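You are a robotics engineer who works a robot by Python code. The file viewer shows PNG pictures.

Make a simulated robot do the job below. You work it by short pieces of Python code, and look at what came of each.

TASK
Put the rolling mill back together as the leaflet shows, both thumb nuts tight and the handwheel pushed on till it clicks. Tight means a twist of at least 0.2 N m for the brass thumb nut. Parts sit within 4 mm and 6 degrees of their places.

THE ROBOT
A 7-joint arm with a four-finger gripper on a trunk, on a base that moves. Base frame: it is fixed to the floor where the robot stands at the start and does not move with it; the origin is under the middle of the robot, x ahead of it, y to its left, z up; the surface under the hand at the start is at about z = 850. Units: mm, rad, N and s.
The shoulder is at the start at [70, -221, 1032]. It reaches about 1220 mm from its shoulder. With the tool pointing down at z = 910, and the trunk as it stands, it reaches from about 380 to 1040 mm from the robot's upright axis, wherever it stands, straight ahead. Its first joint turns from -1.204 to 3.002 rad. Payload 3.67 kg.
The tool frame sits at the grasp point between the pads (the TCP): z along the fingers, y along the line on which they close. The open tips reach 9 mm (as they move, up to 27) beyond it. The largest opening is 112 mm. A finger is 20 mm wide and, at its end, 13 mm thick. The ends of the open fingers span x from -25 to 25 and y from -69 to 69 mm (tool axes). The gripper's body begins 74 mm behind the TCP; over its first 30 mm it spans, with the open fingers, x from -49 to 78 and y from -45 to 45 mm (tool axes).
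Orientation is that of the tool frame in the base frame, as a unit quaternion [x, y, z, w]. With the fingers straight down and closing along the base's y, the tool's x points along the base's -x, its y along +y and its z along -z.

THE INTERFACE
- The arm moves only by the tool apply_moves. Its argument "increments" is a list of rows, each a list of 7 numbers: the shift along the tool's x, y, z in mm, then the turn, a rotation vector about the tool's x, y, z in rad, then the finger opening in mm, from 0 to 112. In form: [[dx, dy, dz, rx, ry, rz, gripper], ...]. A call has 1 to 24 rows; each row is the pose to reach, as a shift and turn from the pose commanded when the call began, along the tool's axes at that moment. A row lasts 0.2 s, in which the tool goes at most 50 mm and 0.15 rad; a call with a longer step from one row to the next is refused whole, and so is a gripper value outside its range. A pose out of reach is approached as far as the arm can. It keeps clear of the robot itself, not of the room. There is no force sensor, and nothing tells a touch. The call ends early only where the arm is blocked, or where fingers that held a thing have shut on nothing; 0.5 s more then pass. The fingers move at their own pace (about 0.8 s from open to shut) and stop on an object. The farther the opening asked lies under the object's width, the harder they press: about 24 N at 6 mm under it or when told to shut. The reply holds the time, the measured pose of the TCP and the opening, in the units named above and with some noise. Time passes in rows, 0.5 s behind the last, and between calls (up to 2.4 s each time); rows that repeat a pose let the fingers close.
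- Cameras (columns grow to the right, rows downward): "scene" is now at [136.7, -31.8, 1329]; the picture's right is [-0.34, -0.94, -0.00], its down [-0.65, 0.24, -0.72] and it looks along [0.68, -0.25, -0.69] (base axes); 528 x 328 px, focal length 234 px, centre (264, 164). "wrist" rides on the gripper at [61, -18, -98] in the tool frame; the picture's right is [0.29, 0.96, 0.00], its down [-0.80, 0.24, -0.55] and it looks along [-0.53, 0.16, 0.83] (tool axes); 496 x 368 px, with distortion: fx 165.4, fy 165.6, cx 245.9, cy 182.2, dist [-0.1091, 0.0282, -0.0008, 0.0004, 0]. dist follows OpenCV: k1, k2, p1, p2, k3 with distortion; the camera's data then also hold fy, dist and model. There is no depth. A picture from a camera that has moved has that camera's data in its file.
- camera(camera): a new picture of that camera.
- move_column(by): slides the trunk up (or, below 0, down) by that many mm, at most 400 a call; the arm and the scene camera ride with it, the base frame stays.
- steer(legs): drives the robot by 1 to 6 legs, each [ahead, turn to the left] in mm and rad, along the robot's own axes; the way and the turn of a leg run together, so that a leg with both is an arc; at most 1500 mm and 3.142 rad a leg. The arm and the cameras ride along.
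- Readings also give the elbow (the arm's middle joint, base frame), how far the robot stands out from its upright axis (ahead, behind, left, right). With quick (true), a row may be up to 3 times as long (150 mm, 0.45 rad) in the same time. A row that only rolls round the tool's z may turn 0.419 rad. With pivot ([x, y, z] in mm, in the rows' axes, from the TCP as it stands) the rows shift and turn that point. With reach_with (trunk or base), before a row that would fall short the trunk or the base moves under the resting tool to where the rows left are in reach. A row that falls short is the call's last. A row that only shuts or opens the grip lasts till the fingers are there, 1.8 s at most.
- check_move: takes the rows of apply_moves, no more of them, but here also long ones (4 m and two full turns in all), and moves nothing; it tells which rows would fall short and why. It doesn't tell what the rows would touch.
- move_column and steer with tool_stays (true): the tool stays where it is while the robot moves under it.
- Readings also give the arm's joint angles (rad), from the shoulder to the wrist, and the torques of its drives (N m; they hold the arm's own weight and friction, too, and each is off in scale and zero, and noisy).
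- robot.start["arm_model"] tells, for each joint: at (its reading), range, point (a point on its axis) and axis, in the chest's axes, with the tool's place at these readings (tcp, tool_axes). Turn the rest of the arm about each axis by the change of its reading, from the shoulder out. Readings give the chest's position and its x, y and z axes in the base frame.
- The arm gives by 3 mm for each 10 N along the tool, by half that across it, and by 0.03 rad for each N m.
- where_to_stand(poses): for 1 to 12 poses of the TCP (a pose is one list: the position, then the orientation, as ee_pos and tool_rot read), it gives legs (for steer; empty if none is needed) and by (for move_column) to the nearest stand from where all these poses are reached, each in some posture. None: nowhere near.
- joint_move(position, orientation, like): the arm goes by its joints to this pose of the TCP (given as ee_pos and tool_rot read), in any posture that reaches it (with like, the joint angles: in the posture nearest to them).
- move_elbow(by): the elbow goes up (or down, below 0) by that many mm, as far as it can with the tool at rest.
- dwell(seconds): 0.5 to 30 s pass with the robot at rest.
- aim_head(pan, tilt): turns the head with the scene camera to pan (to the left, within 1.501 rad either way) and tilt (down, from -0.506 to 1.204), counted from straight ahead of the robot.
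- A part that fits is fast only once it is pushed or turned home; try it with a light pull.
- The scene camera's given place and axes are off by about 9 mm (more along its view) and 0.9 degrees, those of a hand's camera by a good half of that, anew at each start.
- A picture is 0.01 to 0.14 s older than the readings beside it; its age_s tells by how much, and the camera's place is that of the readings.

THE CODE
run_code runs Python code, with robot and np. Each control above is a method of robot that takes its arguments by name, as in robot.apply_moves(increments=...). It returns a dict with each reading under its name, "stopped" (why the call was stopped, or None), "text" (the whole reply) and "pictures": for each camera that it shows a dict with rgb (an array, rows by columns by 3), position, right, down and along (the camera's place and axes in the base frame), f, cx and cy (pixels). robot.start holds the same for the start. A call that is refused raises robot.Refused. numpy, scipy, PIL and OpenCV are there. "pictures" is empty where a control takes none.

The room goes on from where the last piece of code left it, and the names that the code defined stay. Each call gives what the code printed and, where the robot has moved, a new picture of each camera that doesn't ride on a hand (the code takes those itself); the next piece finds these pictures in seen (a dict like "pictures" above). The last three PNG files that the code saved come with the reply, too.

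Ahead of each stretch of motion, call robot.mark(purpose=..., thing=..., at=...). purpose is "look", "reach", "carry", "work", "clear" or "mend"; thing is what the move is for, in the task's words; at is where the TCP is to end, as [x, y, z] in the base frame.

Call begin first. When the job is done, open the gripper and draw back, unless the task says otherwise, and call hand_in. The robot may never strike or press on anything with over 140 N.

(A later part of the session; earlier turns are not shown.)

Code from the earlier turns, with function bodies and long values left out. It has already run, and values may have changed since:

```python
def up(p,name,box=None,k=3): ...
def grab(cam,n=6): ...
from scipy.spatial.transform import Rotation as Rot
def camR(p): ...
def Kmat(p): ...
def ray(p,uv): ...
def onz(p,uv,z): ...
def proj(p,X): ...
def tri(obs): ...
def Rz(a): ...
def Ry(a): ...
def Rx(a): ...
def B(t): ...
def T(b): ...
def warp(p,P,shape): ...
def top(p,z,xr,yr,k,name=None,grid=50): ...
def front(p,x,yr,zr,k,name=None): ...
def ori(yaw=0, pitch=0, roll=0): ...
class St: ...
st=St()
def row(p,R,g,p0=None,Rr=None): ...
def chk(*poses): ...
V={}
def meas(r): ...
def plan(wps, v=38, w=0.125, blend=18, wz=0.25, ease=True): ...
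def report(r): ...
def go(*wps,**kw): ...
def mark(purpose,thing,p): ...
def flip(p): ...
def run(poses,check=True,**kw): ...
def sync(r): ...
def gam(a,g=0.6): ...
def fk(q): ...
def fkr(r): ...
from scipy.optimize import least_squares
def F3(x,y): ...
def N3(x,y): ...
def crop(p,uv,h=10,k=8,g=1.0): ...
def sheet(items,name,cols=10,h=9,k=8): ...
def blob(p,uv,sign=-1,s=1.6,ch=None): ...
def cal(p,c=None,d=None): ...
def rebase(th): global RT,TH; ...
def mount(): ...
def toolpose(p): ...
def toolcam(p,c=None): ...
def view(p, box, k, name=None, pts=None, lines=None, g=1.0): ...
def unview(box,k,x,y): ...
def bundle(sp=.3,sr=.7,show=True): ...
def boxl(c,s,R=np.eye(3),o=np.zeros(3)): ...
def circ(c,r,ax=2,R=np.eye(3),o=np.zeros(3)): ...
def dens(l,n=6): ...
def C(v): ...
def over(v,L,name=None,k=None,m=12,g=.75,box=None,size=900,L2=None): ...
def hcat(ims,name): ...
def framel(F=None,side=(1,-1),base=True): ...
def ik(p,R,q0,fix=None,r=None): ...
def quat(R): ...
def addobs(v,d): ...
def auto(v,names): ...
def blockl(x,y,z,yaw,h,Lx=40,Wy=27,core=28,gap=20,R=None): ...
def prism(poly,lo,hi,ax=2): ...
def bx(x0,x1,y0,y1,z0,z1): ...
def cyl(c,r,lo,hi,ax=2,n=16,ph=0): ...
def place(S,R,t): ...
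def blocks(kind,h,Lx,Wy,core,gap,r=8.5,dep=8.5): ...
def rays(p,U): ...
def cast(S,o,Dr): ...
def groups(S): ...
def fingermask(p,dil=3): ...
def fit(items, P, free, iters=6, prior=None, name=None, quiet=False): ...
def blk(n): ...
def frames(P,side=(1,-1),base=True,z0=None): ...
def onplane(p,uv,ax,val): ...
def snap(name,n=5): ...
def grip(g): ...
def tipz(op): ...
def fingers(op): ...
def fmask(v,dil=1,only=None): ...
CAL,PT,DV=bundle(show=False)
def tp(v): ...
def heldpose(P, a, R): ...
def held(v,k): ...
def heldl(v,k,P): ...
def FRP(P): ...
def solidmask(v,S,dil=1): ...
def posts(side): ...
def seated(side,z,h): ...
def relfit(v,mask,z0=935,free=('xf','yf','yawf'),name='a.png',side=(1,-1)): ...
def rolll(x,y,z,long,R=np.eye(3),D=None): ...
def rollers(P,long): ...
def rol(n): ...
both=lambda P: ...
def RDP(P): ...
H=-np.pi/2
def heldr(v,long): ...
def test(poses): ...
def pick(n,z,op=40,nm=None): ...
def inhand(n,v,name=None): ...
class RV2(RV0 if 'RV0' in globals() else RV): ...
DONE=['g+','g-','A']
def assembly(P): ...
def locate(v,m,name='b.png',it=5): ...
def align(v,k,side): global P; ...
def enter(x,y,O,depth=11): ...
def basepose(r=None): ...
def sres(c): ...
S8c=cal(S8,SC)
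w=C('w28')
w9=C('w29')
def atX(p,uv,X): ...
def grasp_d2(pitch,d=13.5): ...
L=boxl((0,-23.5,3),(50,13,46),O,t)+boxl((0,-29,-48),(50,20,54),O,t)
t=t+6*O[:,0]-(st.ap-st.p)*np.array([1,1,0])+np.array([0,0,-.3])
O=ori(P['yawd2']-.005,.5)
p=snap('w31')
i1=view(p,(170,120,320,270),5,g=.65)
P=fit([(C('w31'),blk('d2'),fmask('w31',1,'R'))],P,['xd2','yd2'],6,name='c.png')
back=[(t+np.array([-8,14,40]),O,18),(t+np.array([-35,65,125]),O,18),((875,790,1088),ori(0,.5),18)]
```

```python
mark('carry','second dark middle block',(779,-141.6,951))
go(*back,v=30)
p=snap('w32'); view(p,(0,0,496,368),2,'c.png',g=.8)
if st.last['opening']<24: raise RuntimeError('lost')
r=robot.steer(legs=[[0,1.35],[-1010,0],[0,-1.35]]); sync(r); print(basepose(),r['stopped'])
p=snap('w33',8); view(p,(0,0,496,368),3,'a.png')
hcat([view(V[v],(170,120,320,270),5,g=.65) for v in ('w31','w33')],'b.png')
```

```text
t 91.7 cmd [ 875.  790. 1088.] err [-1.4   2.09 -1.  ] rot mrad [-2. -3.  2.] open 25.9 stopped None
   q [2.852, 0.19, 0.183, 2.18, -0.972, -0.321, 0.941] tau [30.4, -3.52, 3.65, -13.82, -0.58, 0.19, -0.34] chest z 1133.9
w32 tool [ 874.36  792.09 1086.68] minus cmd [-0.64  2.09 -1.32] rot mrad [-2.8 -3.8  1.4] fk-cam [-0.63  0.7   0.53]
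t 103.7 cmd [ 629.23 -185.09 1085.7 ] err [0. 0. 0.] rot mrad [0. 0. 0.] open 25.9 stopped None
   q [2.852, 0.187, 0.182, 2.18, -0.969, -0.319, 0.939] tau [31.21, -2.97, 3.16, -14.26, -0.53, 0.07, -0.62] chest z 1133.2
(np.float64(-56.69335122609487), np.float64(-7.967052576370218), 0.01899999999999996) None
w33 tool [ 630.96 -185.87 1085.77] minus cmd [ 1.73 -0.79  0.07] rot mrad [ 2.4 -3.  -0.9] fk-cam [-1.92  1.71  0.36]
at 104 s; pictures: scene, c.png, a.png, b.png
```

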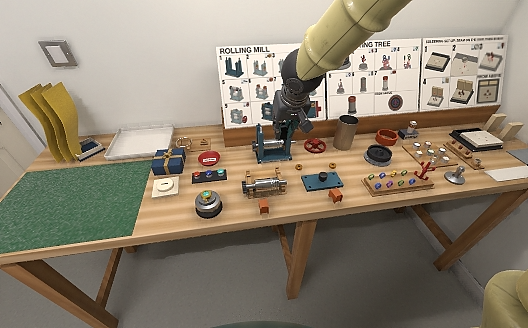

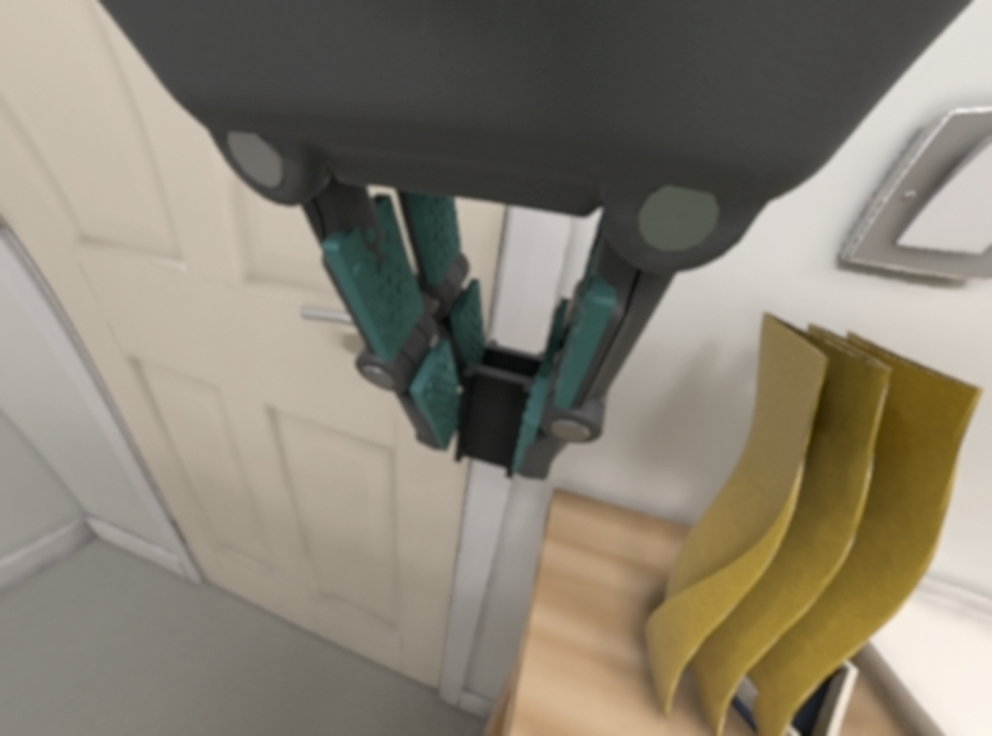

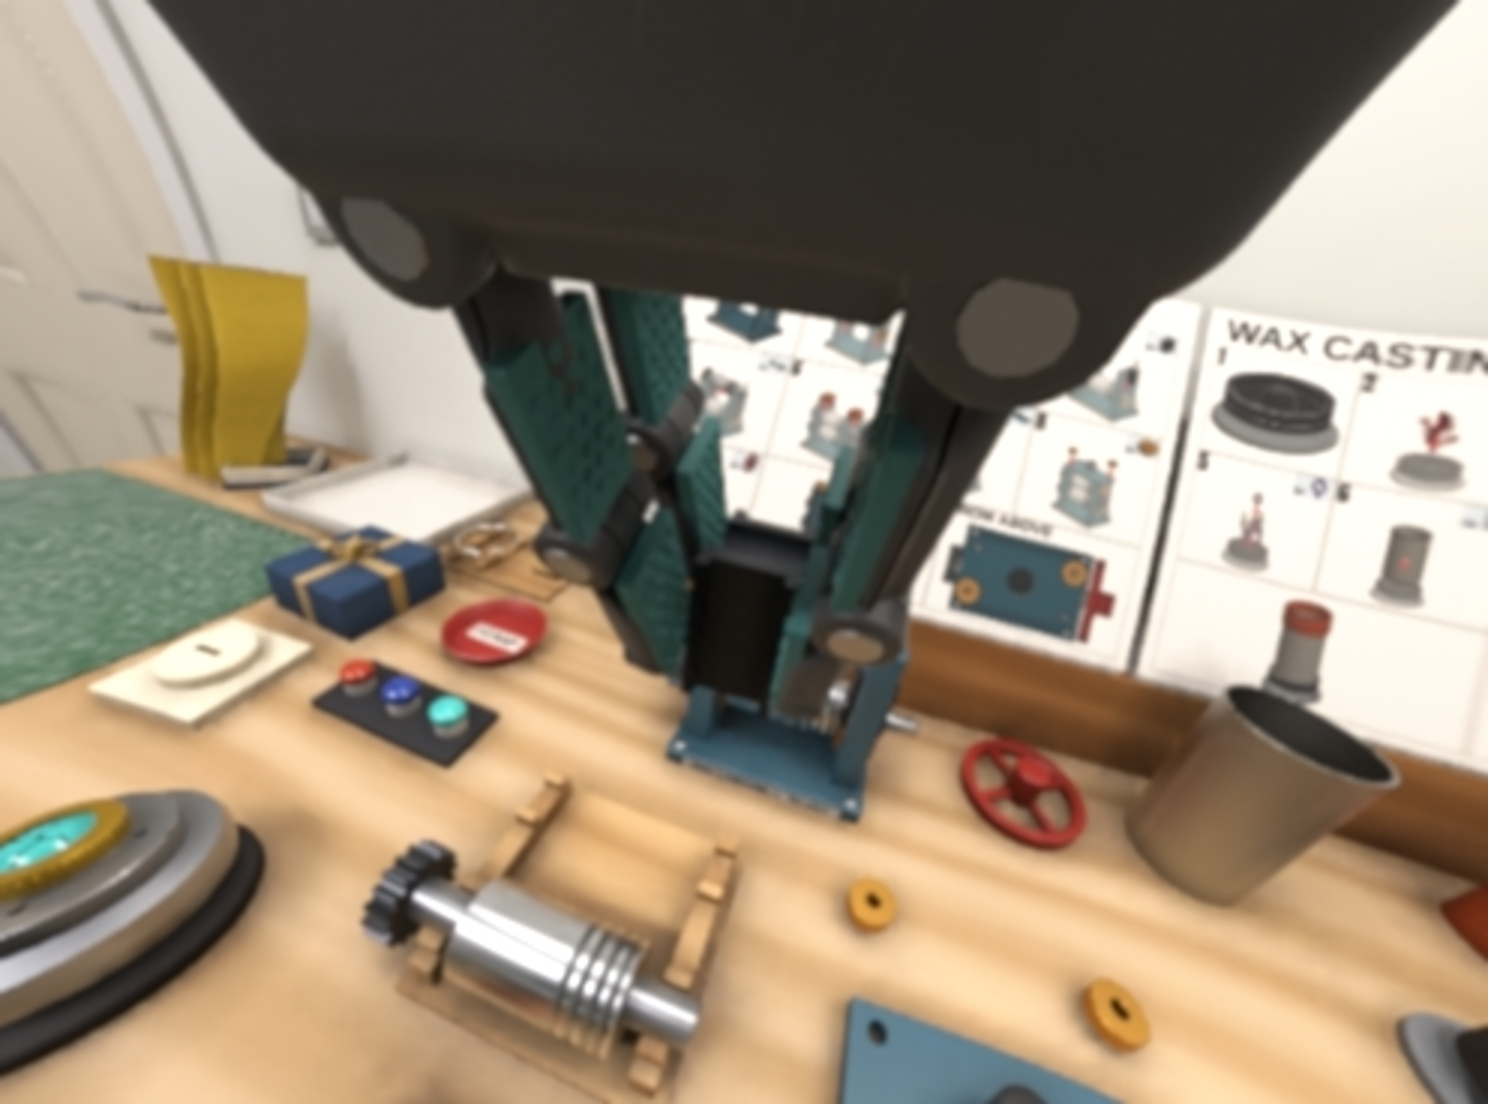

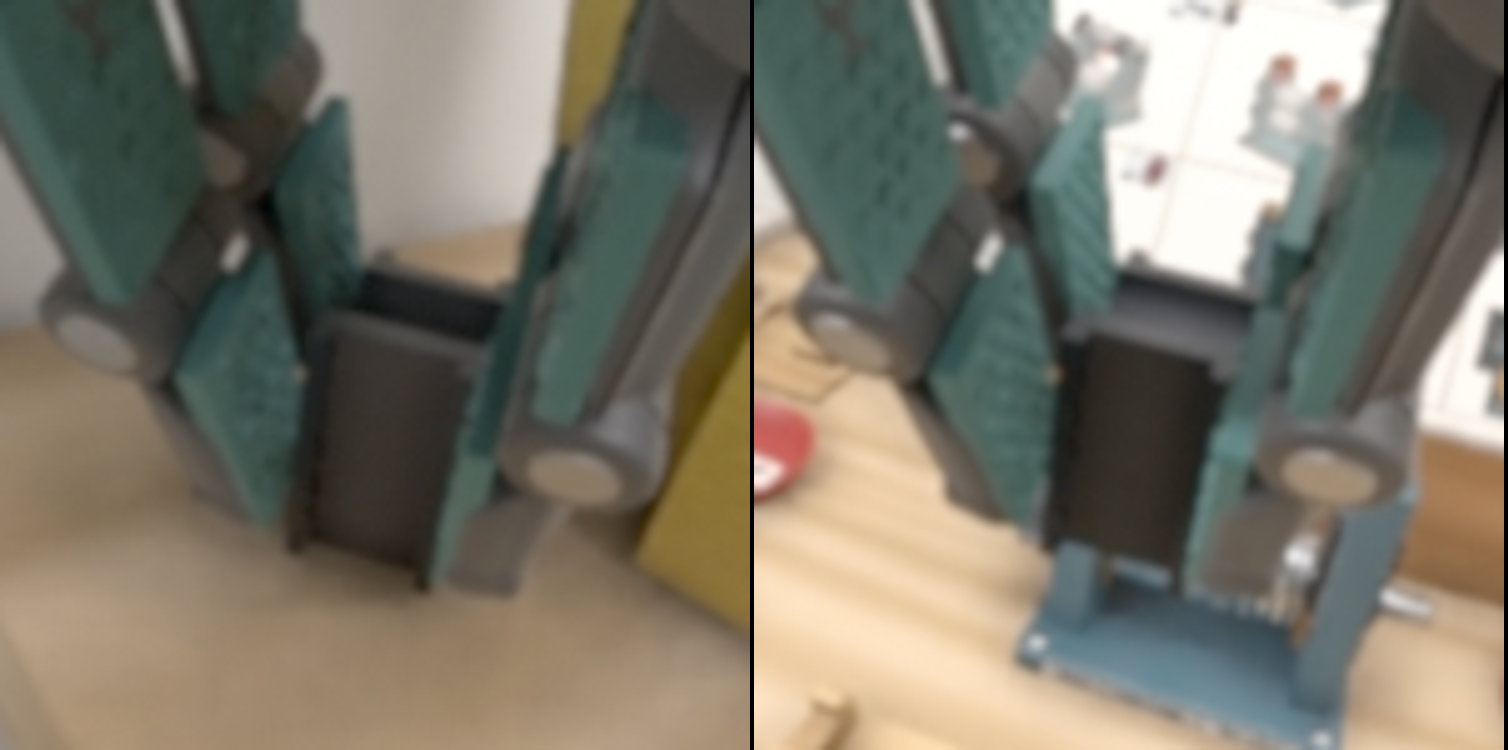

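```python
def camoff(v,pts):
    c=cal(V[v]); X=B(np.array([PT[n] for n in pts])); U=np.array([pts[n] if pts[n] is not None else (blob(V[v],proj(c,B(PT[n]))[0],1,1.4,2) if n[0]=='b' else blob(V[v],proj(c,B(PT[n]))[0])) for n in pts])
    s=least_squares(lambda d:np.r_[(proj(cal(V[v],None,d),X)-U).ravel()/.3,d[:3]/3,d[3:]/2],np.zeros(6)); print(v,'offset',T(s.x[:3]),T(s.x[3:]),'res px',np.abs(s.fun[:-6]).mean()*.3); return s.x
camoff('w33',{'nut1':None,'nut2':None,'hBL':None,'bFL':None,'bFR':None,'Lknob':F3(1020,581),'Lnut1':F3(966,591),'Lnut2':F3(1074,573)})
HREF=ori(0,.5)
def heldpose(P,a,R):
    Ru=R@HREF.T; return Ru@Rz(P['rz'])@Ry(P['ry'])@Rx(P['rx']), a+Ru@np.array([P['hx'],P['hy'],P['hz']])
a,R=tp('w31'); Ru=R@HREF.T; h=Ru.T@(np.array([P['xd2'],P['yd2'],P['zt']])-a); e=Rot.from_matrix(Ru.T@Rz(P['yawd2'])).as_rotvec(); print(h,e*1000)
P.update(hx=h[0],hy=h[1],hz=h[2],rx=0,ry=e[1],rz=0)
items=[(C(v),held(v,'d'),fmask(v,1,'R')|~solidmask(v,held(v,'d')(P)[:-4],5)) for v in ('w31','w32')]
Q=fit(items,P,['hx','hy','hz','ry'],6)
P=fit(items,P,['hx','hy'],6,name='a.png')
```

```text
w33 offset [-1.13  0.17 -0.17] [-1.01 -0.22  2.67] res px 0.24210077474325242
[ 18.28  -0.1  -46.35] [-6.72 -0.11  6.1 ]
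rms 3.1 it 5 last 0.22 hx=19.85(0.08) hy=0.31(0.04) hz=-47.01(0.05) ry=0.002(0.002)
rms 3.2 it 5 last 0.06 hx=18.93(0.04) hy=0.05(0.03)
at 104 s; pictures: a.png
```

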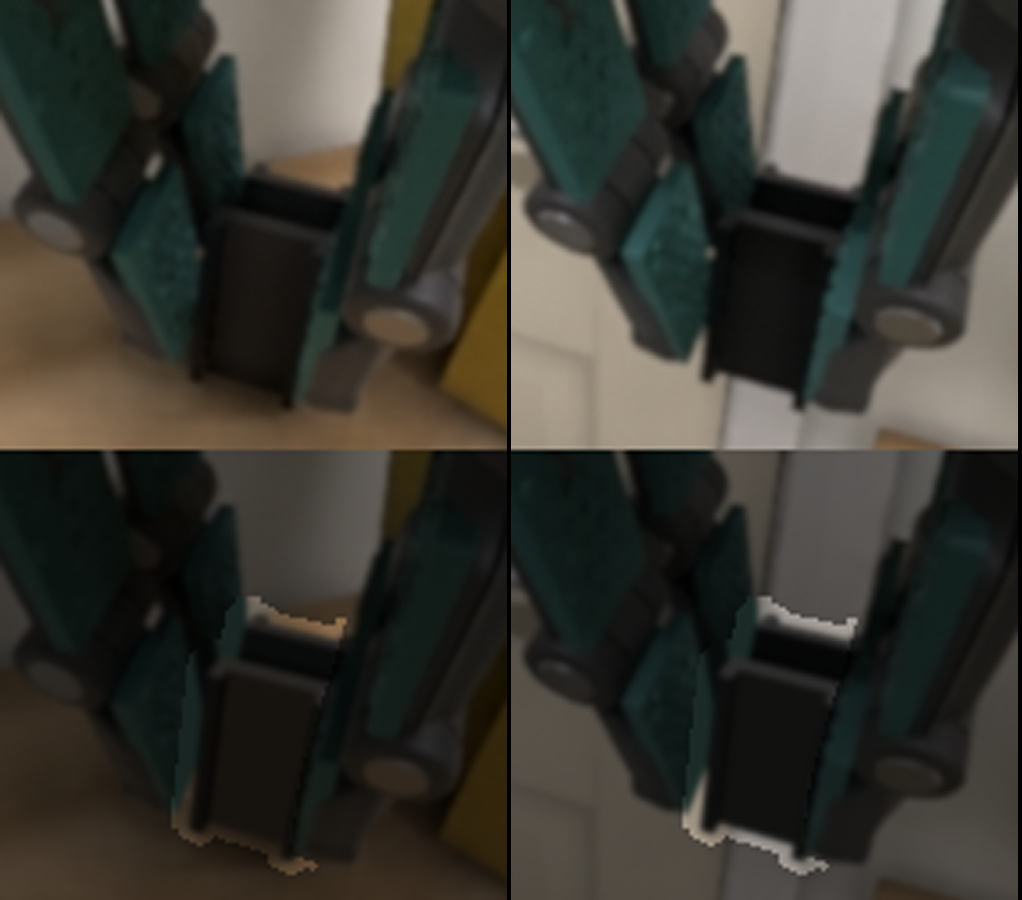

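```python
P.update(hx=19.6,hy=.15,hz=-46.8)
def align(v,k,side):
    global P
    m=fmask(v,2)|solidmask(v,held(v,k)(P)[:-4],1)
    m&=~solidmask(v,frames(P,(side,),False,950)[2:],0)|fmask(v,1,'R')
    Q=locate(v,m)
    Rb,c=heldpose(P,*tp(v)); s=np.array([Q['xf']-side*Q['yawf']*Q['fb'],Q['yf']+side*Q['fb'],Q['ztop']])
    print('block',c,'slot',s,'shift',s-c,'block rot mrad',Rot.from_matrix(Rb).as_rotvec()*1000)
    L=heldl(v,k,P); Ps=P; P=Q; L2=posts(side); P=Ps
    over(v,L,'c.png',box=(195,150,295,280),k=8,L2=L2,g=.6)
    return s-c
O=ori(0,.5)
go(((776.5,-141.6,1072),O,18),((776.5,-141.6,1031.5),O,18),v=28,blend=14)
p=snap('w34'); d=align('w34','d',1)
```

```text
t 105.9 cmd [ 776.5 -141.6 1031.5] err [-0.82  0.01  1.4 ] rot mrad [ 2. -4.  3.] open 25.9 stopped None
   q [2.555, 0.126, 0.248, 1.843, -0.92, -0.36, 0.909] tau [43.95, -0.68, 4.65, -14.57, -0.67, 0.1, -0.48] chest z 1133.6
w34 tool [ 776.05 -141.48 1031.73] minus cmd [-0.45  0.12  0.23] rot mrad [ 3.  -4.3  3.6] fk-cam [-1.43  0.42  0.24]
rms 9.4 it 4 last 0.16 xf=796.02(0.05) yf=-194.07(0.04) dz=0.83(0.08)
block [ 795.85 -141.11  985.02] slot [ 795.99 -141.28  979.89] shift [ 0.14 -0.17 -5.13] block rot mrad [ 3.05 -4.41  3.61]
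w34 (195, 150, 295, 280) 8
at 106 s; pictures: scene, b.png, c.png
```

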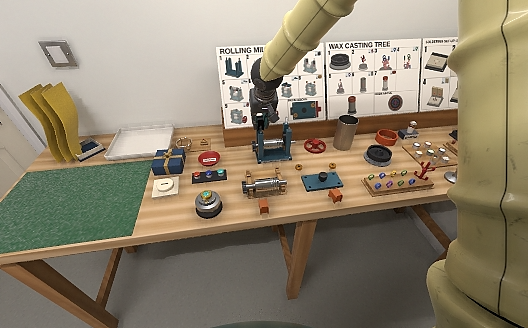

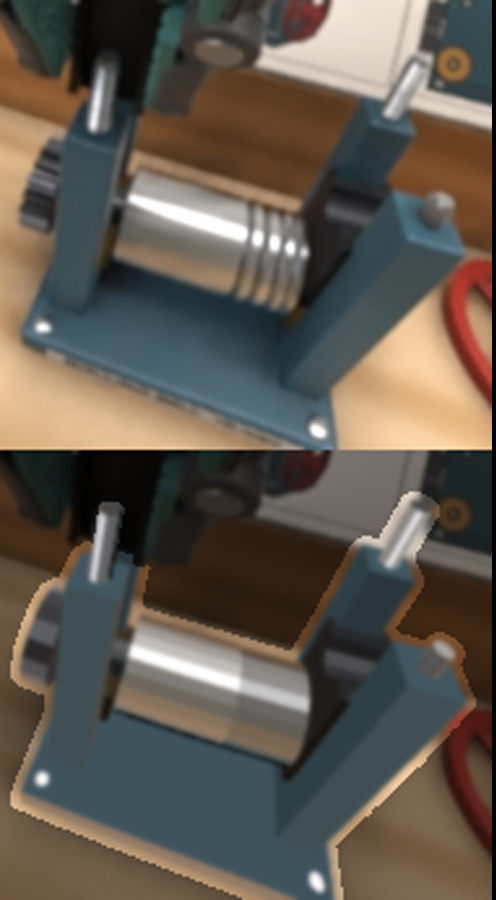

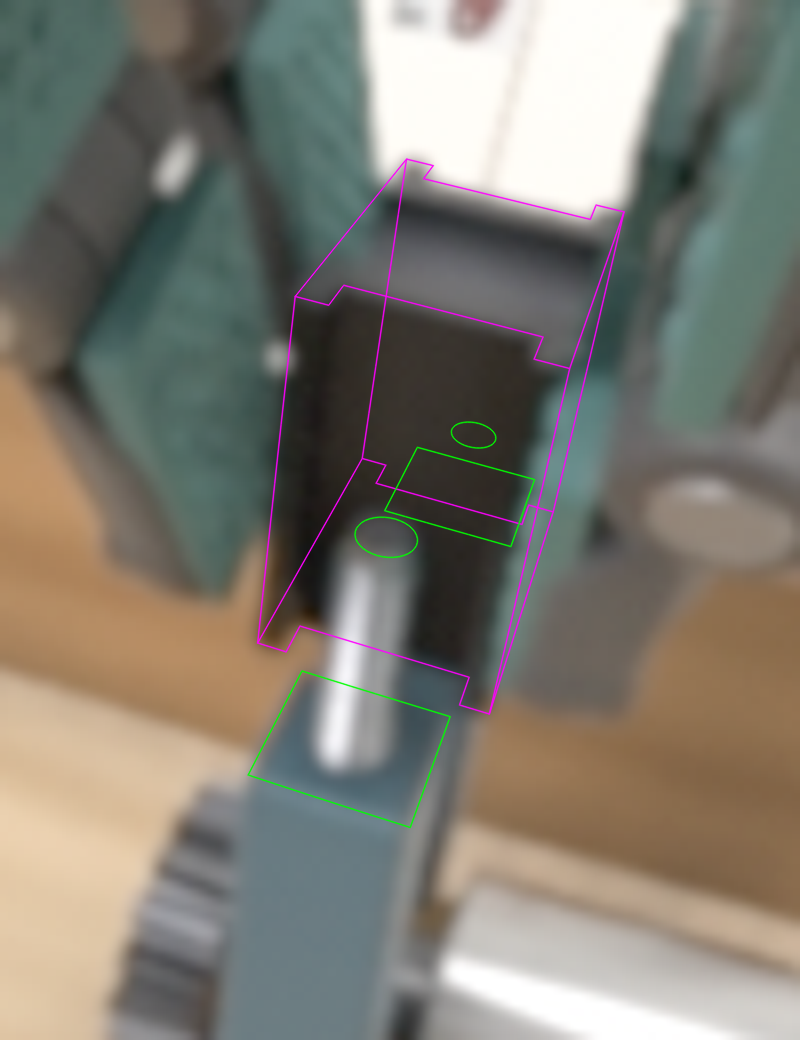

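```python
O=ori(-.002,.497)
if enter(776.7,-141.7,O):
    go(((776.8,-141.3,962),O,18),v=15)
    if st.mp[2]-st.p[2]<3.5: go(((776.8,-141.4,951.5),O,18),v=6,ease=False)
p=snap('w35'); view(p,(0,0,496,368),3,'a.png',g=.8); print(heldpose(P,*tp('w35'))[1])
```

```text
t 107.2 cmd [ 776.7 -141.7 1020.5] err [-0.45  1.17  0.5 ] rot mrad [ 1. -8. -6.] open 25.9 stopped None
   q [2.541, 0.119, 0.244, 1.843, -0.949, -0.349, 0.949] tau [44.25, 0.07, 3.65, -13.6, -0.35, -0.16, -0.65] chest z 1133.1
free True
t 108.5 cmd [ 776.8 -141.3  962. ] err [ 1.4  -1.07  0.1 ] rot mrad [ 4. -6. -5.] open 25.9 stopped None
   q [2.475, 0.03, 0.166, 1.854, -0.958, -0.213, 1.011] tau [45.34, 2.1, 0.9, -12.45, -0.21, -0.09, -0.48] chest z 1133.1
t 109.3 cmd [ 776.8 -141.4  951.5] err [-0.11  0.82  0.2 ] rot mrad [ 4. -8. -3.] open 25.9 stopped None
   q [2.463, 0.012, 0.152, 1.854, -0.958, -0.188, 1.019] tau [44.79, 2.38, 2.34, -11.28, -0.36, -0.3, -0.45] chest z 1133.1
w35 tool [ 777.54 -141.72  951.49] minus cmd [ 0.74 -0.32 -0.01] rot mrad [ 2.  -7.1 -3.1] fk-cam [-0.58  1.8   1.01]
[ 797.33 -141.57  904.77]
at 109 s; pictures: scene, a.png
```

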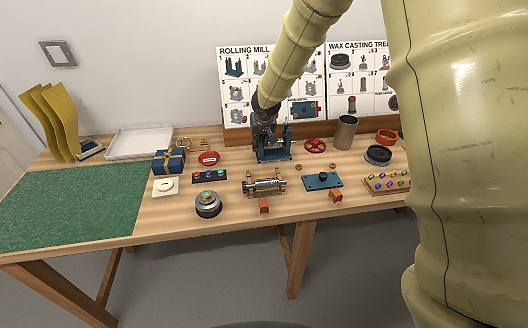

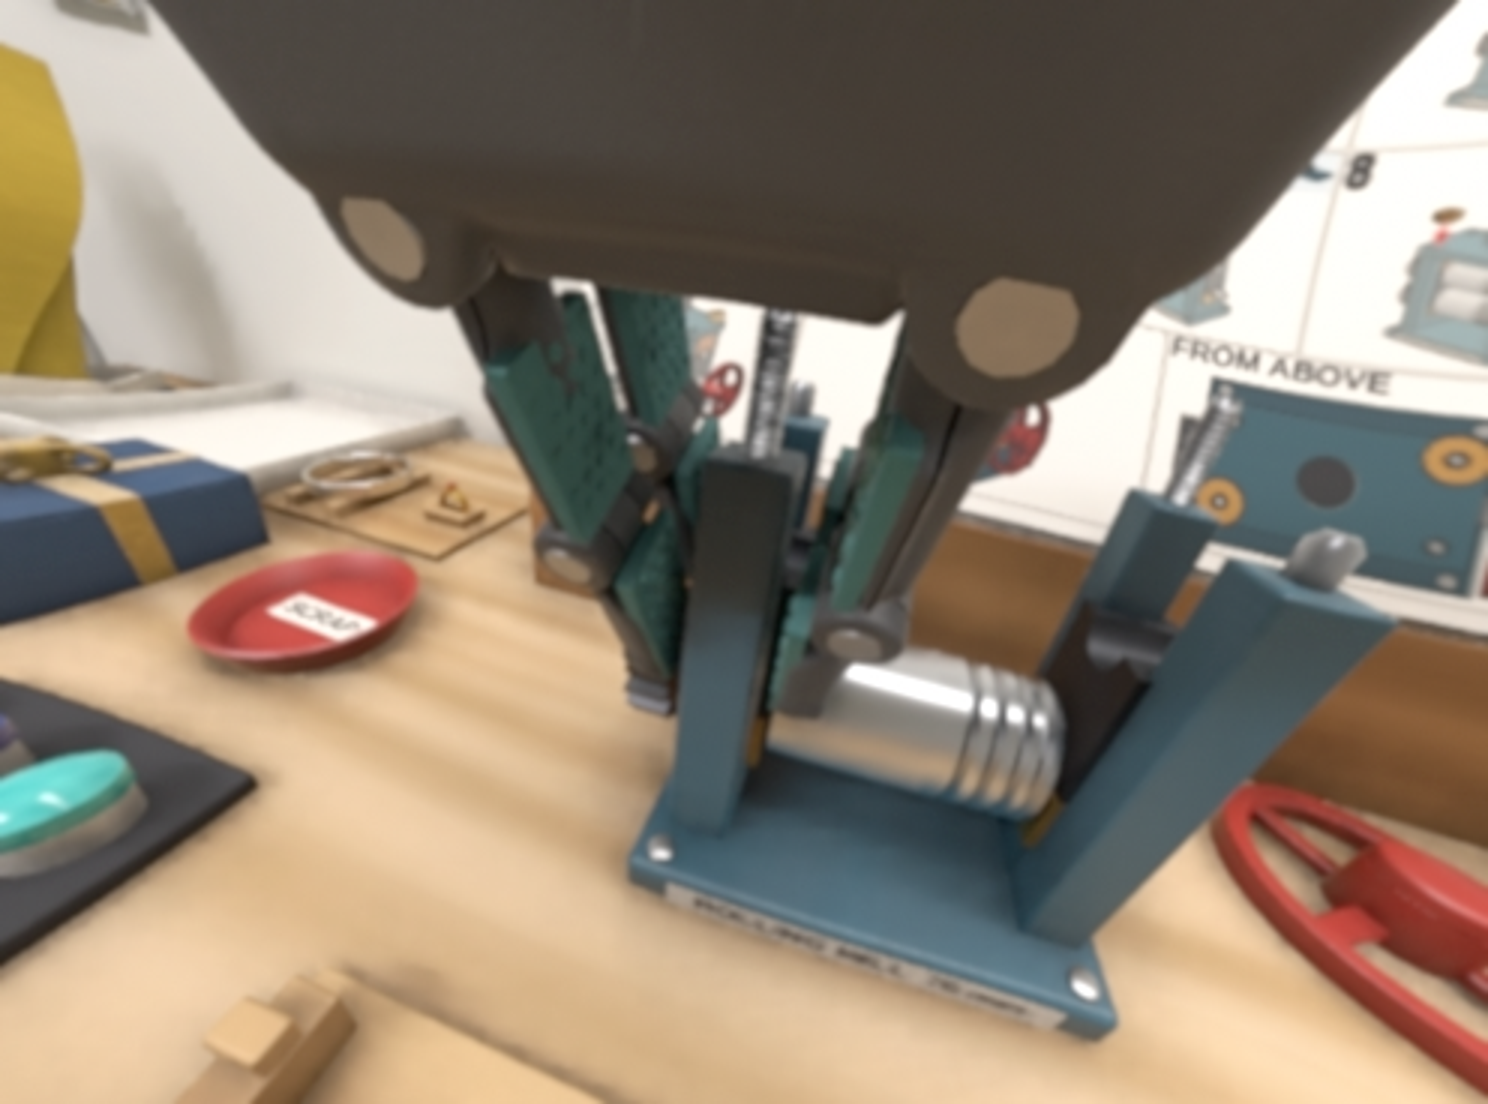

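```python
mark('clear','second dark middle block',(730,-141.4,1030))
grip(40); DONE.append('d+')
mark('reach','upper roller',(607,-129,899))
go(((728,-141.4,1025),O,40),((640,-132,1015),ori(H*.8,.08),52),((607,-129,955),ori(H),52),w=.14)
p=snap('w36'); view(p,(0,0,496,368),3,'a.png')
P=fit([(C('w36'),rol('B'),fmask('w36',2))],P,['xB','yB'],4,name='b.png')
```

```text
t 110.0 cmd [ 776.8 -141.4  951.5] err [-0.47 -0.8   1.8 ] rot mrad [ 4.  3. -3.] open 39.8 stopped None
   q [2.461, 0.03, 0.164, 1.85, -0.956, -0.208, 1.007] tau [43.53, 1.3, 0.77, -13.07, -0.41, 0.06, -0.43] chest z 1132.5
t 113.6 cmd [ 607. -129.  955.] err [-0.36 -0.46  1.9 ] rot mrad [-5. -4. -6.] open 52.1 stopped None
   q [2.588, -0.014, 0.164, 2.009, -0.143, -0.586, 1.864] tau [37.53, 3.27, 0.71, -11.25, -0.3, -0.73, -0.15] chest z 1132.9
w36 tool [ 607.84 -131.3   956.79] minus cmd [ 0.84 -2.3   1.79] rot mrad [-6.2 -3.9 -5.1] fk-cam [-2.1   1.04 -1.45]
rms 9.6 it 3 last 0.29 xB=607.16(0.05) yB=-135.05(0.05)
at 114 s; pictures: scene, a.png, b.png
```

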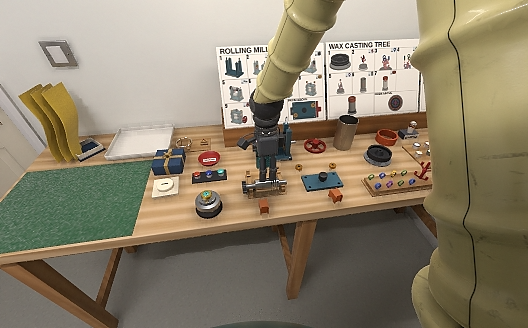

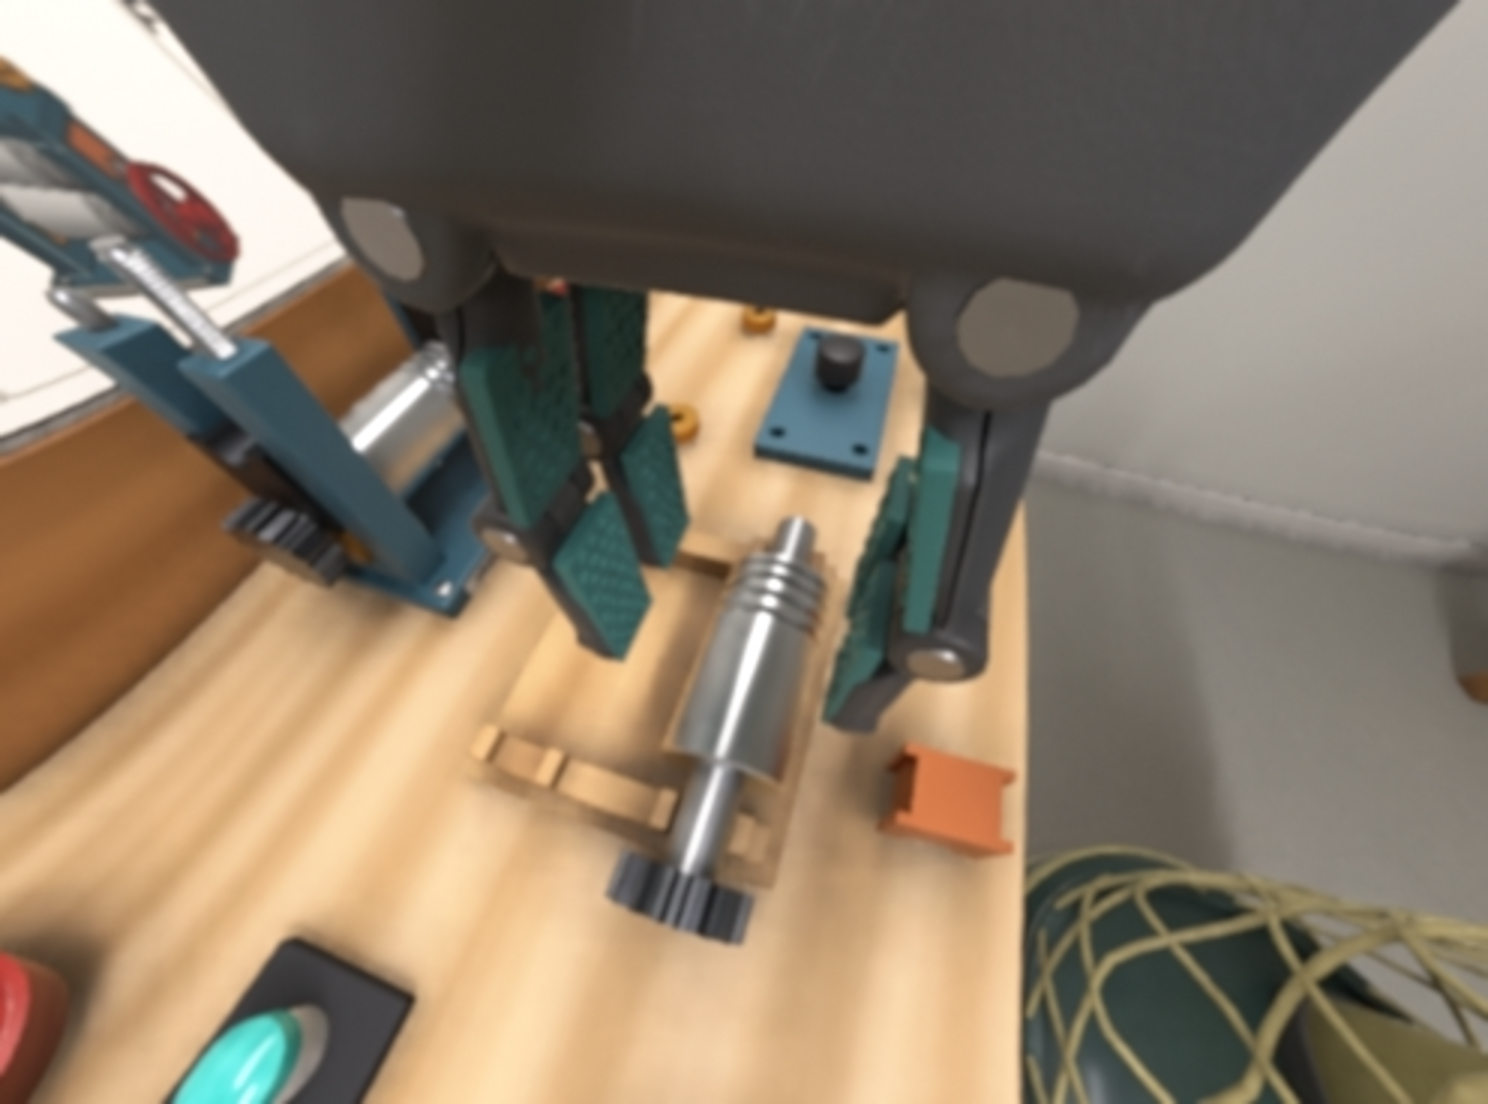

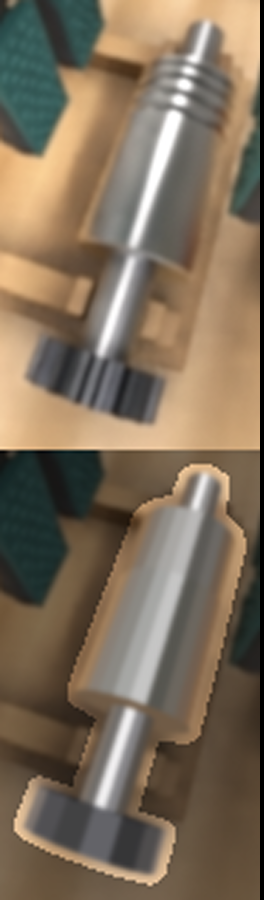

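```python
O=Rx(.003)@ori(H+.003)
go(((606.6,-127.7,898.7),O,52),v=20)
if st.mp[2]-st.p[2]>4: raise RuntimeError('touch')
grip(28); p=snap('w37')
mark('carry','upper roller',(796.7,-189,965))
go(((607,-128,985),O,28),((700,-165,1054),O,28),((797,-188.5,1054),O,28),((797,-188.5,992),O,28),v=30,blend=16)
p=snap('w38'); view(p,(0,0,496,368),3,'a.png')
a,R=tp('w37'); print('hz',P['zR']-a[2])
P.update(hx=-.5,hy=-5.1,hz=P['zR']-a[2],rx=0,rz=0)
P=fit([(C(v),heldr(v,False),fmask(v,1,'R')) for v in ['w37']],P,['hx','hy','rz'],5)
def ralign(v):
    global P
    Q=relfit(v,np.zeros((368,496),bool),z0=955,free=('xf','yf','ztop'),side=(1,),name='b.png')
    a,R=tp(v); c=a+R@ori(H).T@np.array([P['hx'],P['hy'],P['hz']]); print(c,Q['xf'],Q['yf'],'shift',Q['xf']-c[0],Q['yf']-c[1])
    Psave=P; P=Q
    over(v,rolll(*c,False,D=RDP(P)),'c.png',box=(125,85,315,335),k=4,L2=posts(1)+posts(-1)+seated(1,904,43.3)[1:2]); P=Psave
ralign('w38')
```

```text
t 114.9 cmd [ 606.6 -127.7  898.7] err [0.61 0.47 1.3 ] rot mrad [-3. -3. -2.] open 52.1 stopped None
   q [2.494, -0.019, 0.164, 2.011, -0.175, -0.492, 1.887] tau [40.04, 3.59, 1.7, -9.11, -0.38, -0.48, -0.25] chest z 1132.7
t 115.4 cmd [ 606.6 -127.7  898.7] err [0.46 0.31 0.9 ] rot mrad [-3.  0. -2.] open 41.5 stopped None
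   q [2.494, -0.019, 0.164, 2.012, -0.175, -0.492, 1.887] tau [41.75, 0.94, 1.24, -11.02, 0.16, -0.13, -0.28] chest z 1132.6
w37 tool [ 607.1  -127.99  897.11] minus cmd [ 0.5  -0.29 -1.59] rot mrad [-0.3 -1.8  0.1] fk-cam [-1.77  0.4   0.95]
t 119.3 cmd [ 797.  -188.5  992. ] err [1.49 0.31 0.9 ] rot mrad [-4. -2. -2.] open 41.5 stopped None
   q [2.377, 0.075, 0.131, 1.487, -0.183, -0.904, 1.745] tau [58.55, -0.98, 2.63, -19.55, -0.27, -0.45, -0.63] chest z 1134.0
w38 tool [ 798.79 -189.32  992.67] minus cmd [ 1.79 -0.82  0.67] rot mrad [-1.7 -0.5  0.6] fk-cam [-0.53  2.56  0.84]
hz -15.564957490934944
rms 13.8 it 4 last 0.26 hx=-0.14(0.06) hy=-6.45(0.04) rz=0.000(0.001)
rms 10.5 it 4 last 0.59 xf=796.46(0.05) yf=-194.49(0.07) ztop=980.28(0.21)
[ 798.68 -195.76  977.1 ] 796.4575324645738 -194.49187460073566 shift -2.220649901377101 1.2634878061075483
w38 (125, 85, 315, 335) 4
at 119 s; pictures: scene, a.png, b.png, c.png
```

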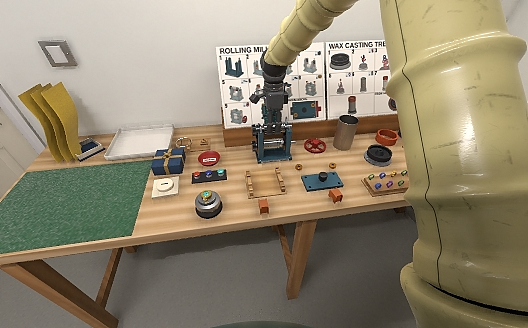

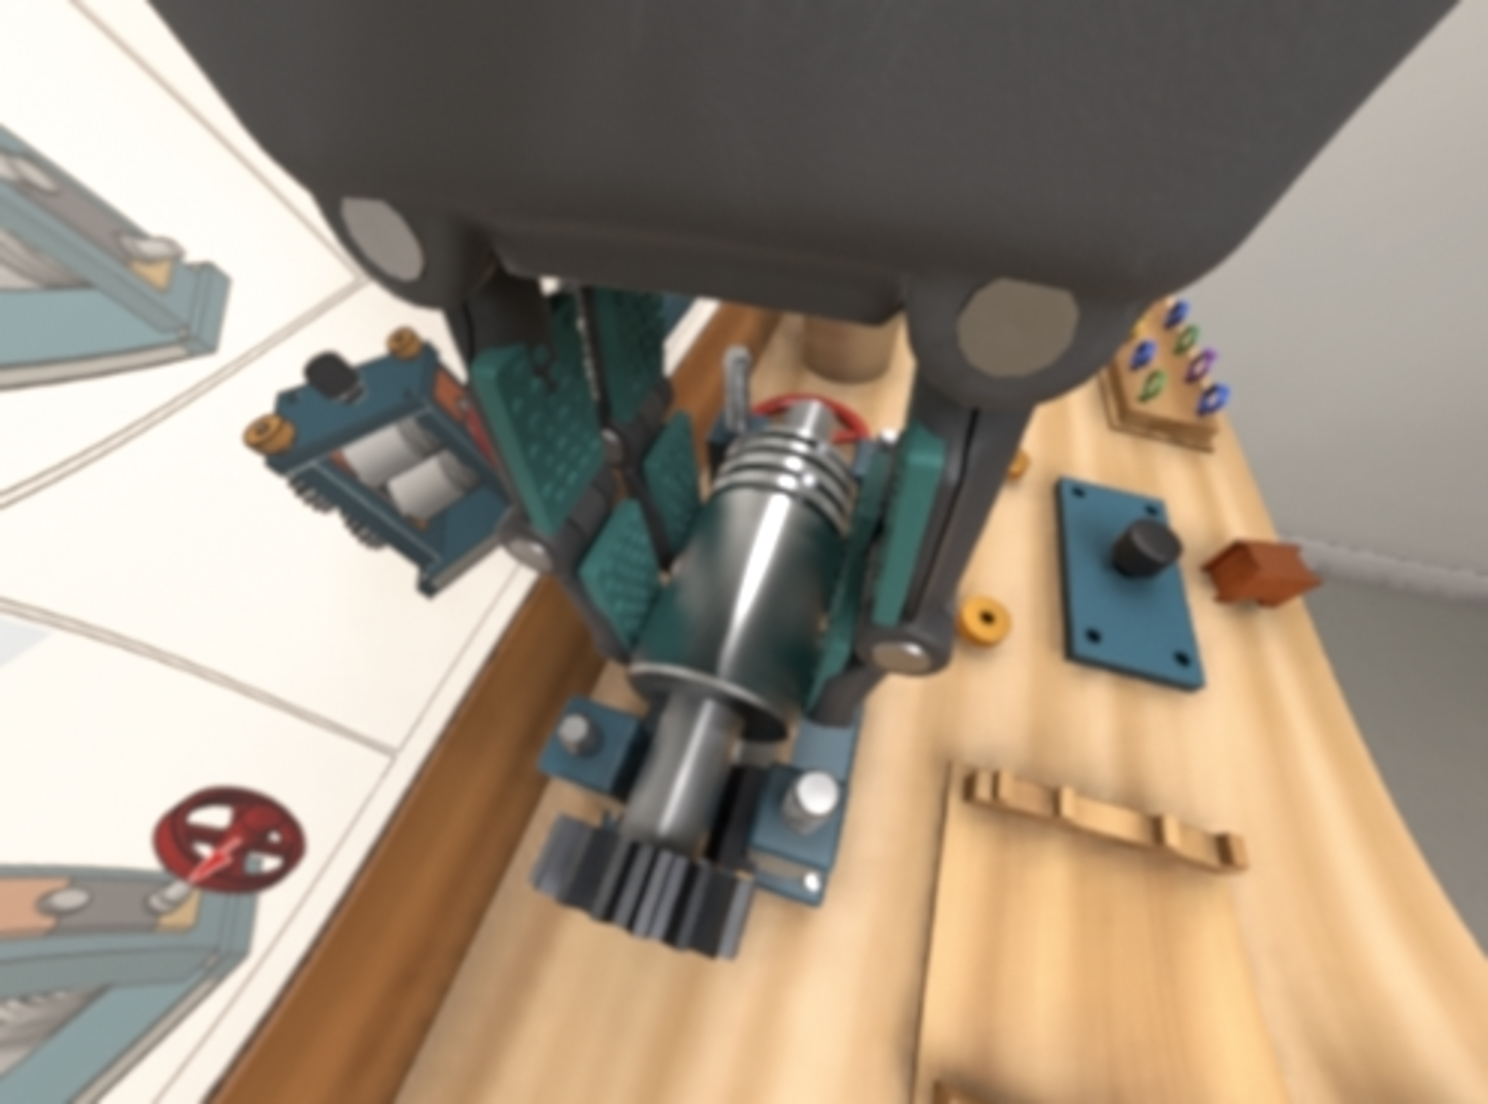

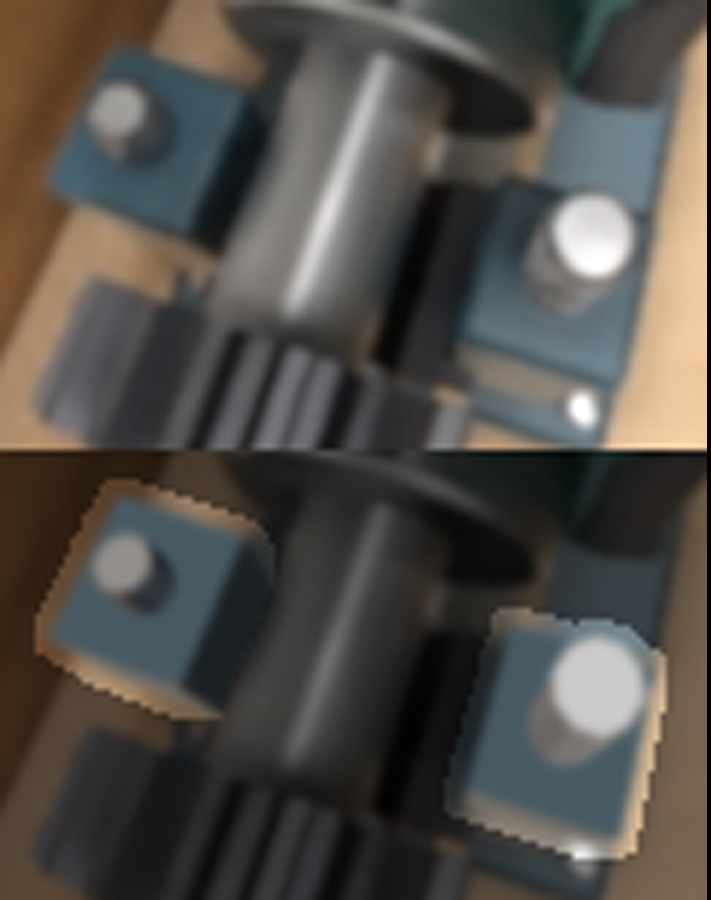

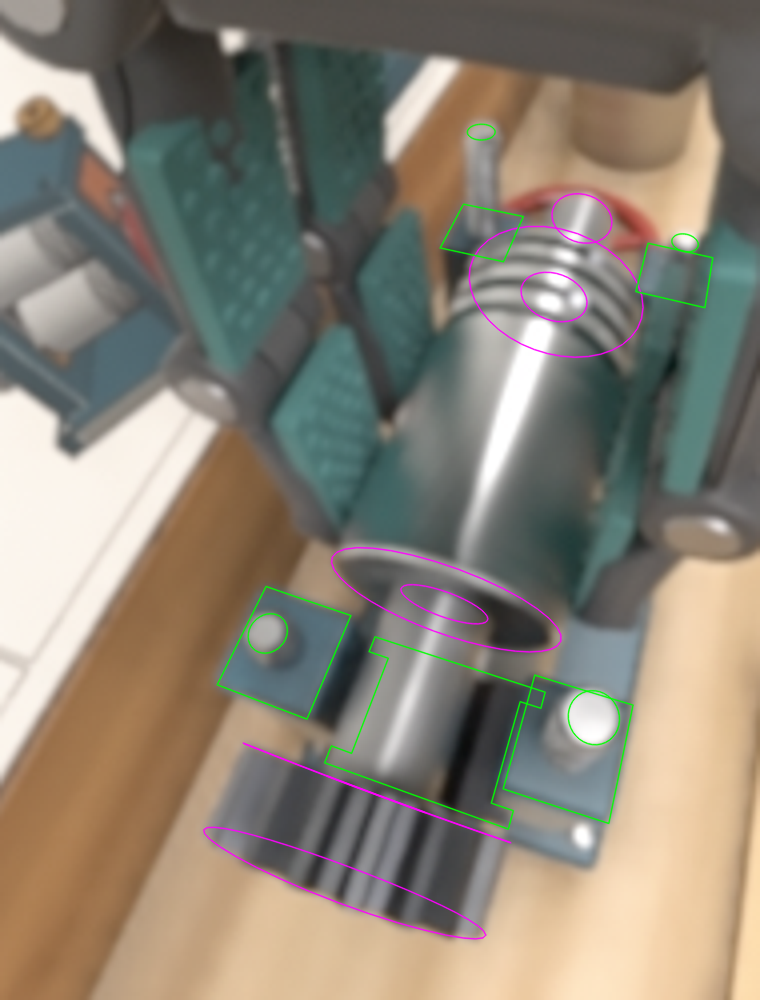

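```python
x,y=795.3,-187.6
run([((x,y,989),O,28),((x,y,984),O,28),((x,y,980),O,28),((x,y,975.5),O,28)])
if st.mp[2]-st.p[2]<3.6:
    run([((x,y,971.5),O,28),((x,y,968),O,28),((x,y,965),O,28),((x,y,963),O,28)])
p=snap('w39'); view(p,(0,0,496,368),3,'a.png'); ralign('w39')
```

```text
t 120.5 cmd [ 795.3 -187.6  975.5] err [ 1.81 -0.89  0.1 ] rot mrad [-3.  0. -2.] open 41.5 stopped None
   q [2.361, 0.072, 0.126, 1.496, -0.182, -0.88, 1.745] tau [59.24, -0.91, 1.7, -18.7, -0.19, -0.61, -0.33] chest z 1134.0
t 121.6 cmd [ 795.3 -187.6  963. ] err [ 0.83 -0.82  1.3 ] rot mrad [-3.  0. -2.] open 41.5 stopped None
   q [2.349, 0.07, 0.124, 1.501, -0.18, -0.86, 1.744] tau [58.63, -2.14, 2.34, -18.21, -0.39, -0.48, -0.5] chest z 1134.0
w39 tool [ 795.21 -188.14  963.35] minus cmd [-0.09 -0.54  0.35] rot mrad [-1.4 -0.3 -0.2] fk-cam [1.19 1.51 2.29]
rms 11.5 it 4 last 0.54 xf=795.70(0.04) yf=-193.42(0.05) ztop=977.94(0.14)
[ 795.09 -194.57  947.77] 795.7039207472709 -193.41975996885043 shift 0.614391312219368 1.1452422878469974
w39 (125, 85, 315, 335) 4
at 122 s; pictures: scene, a.png, b.png, c.png
```

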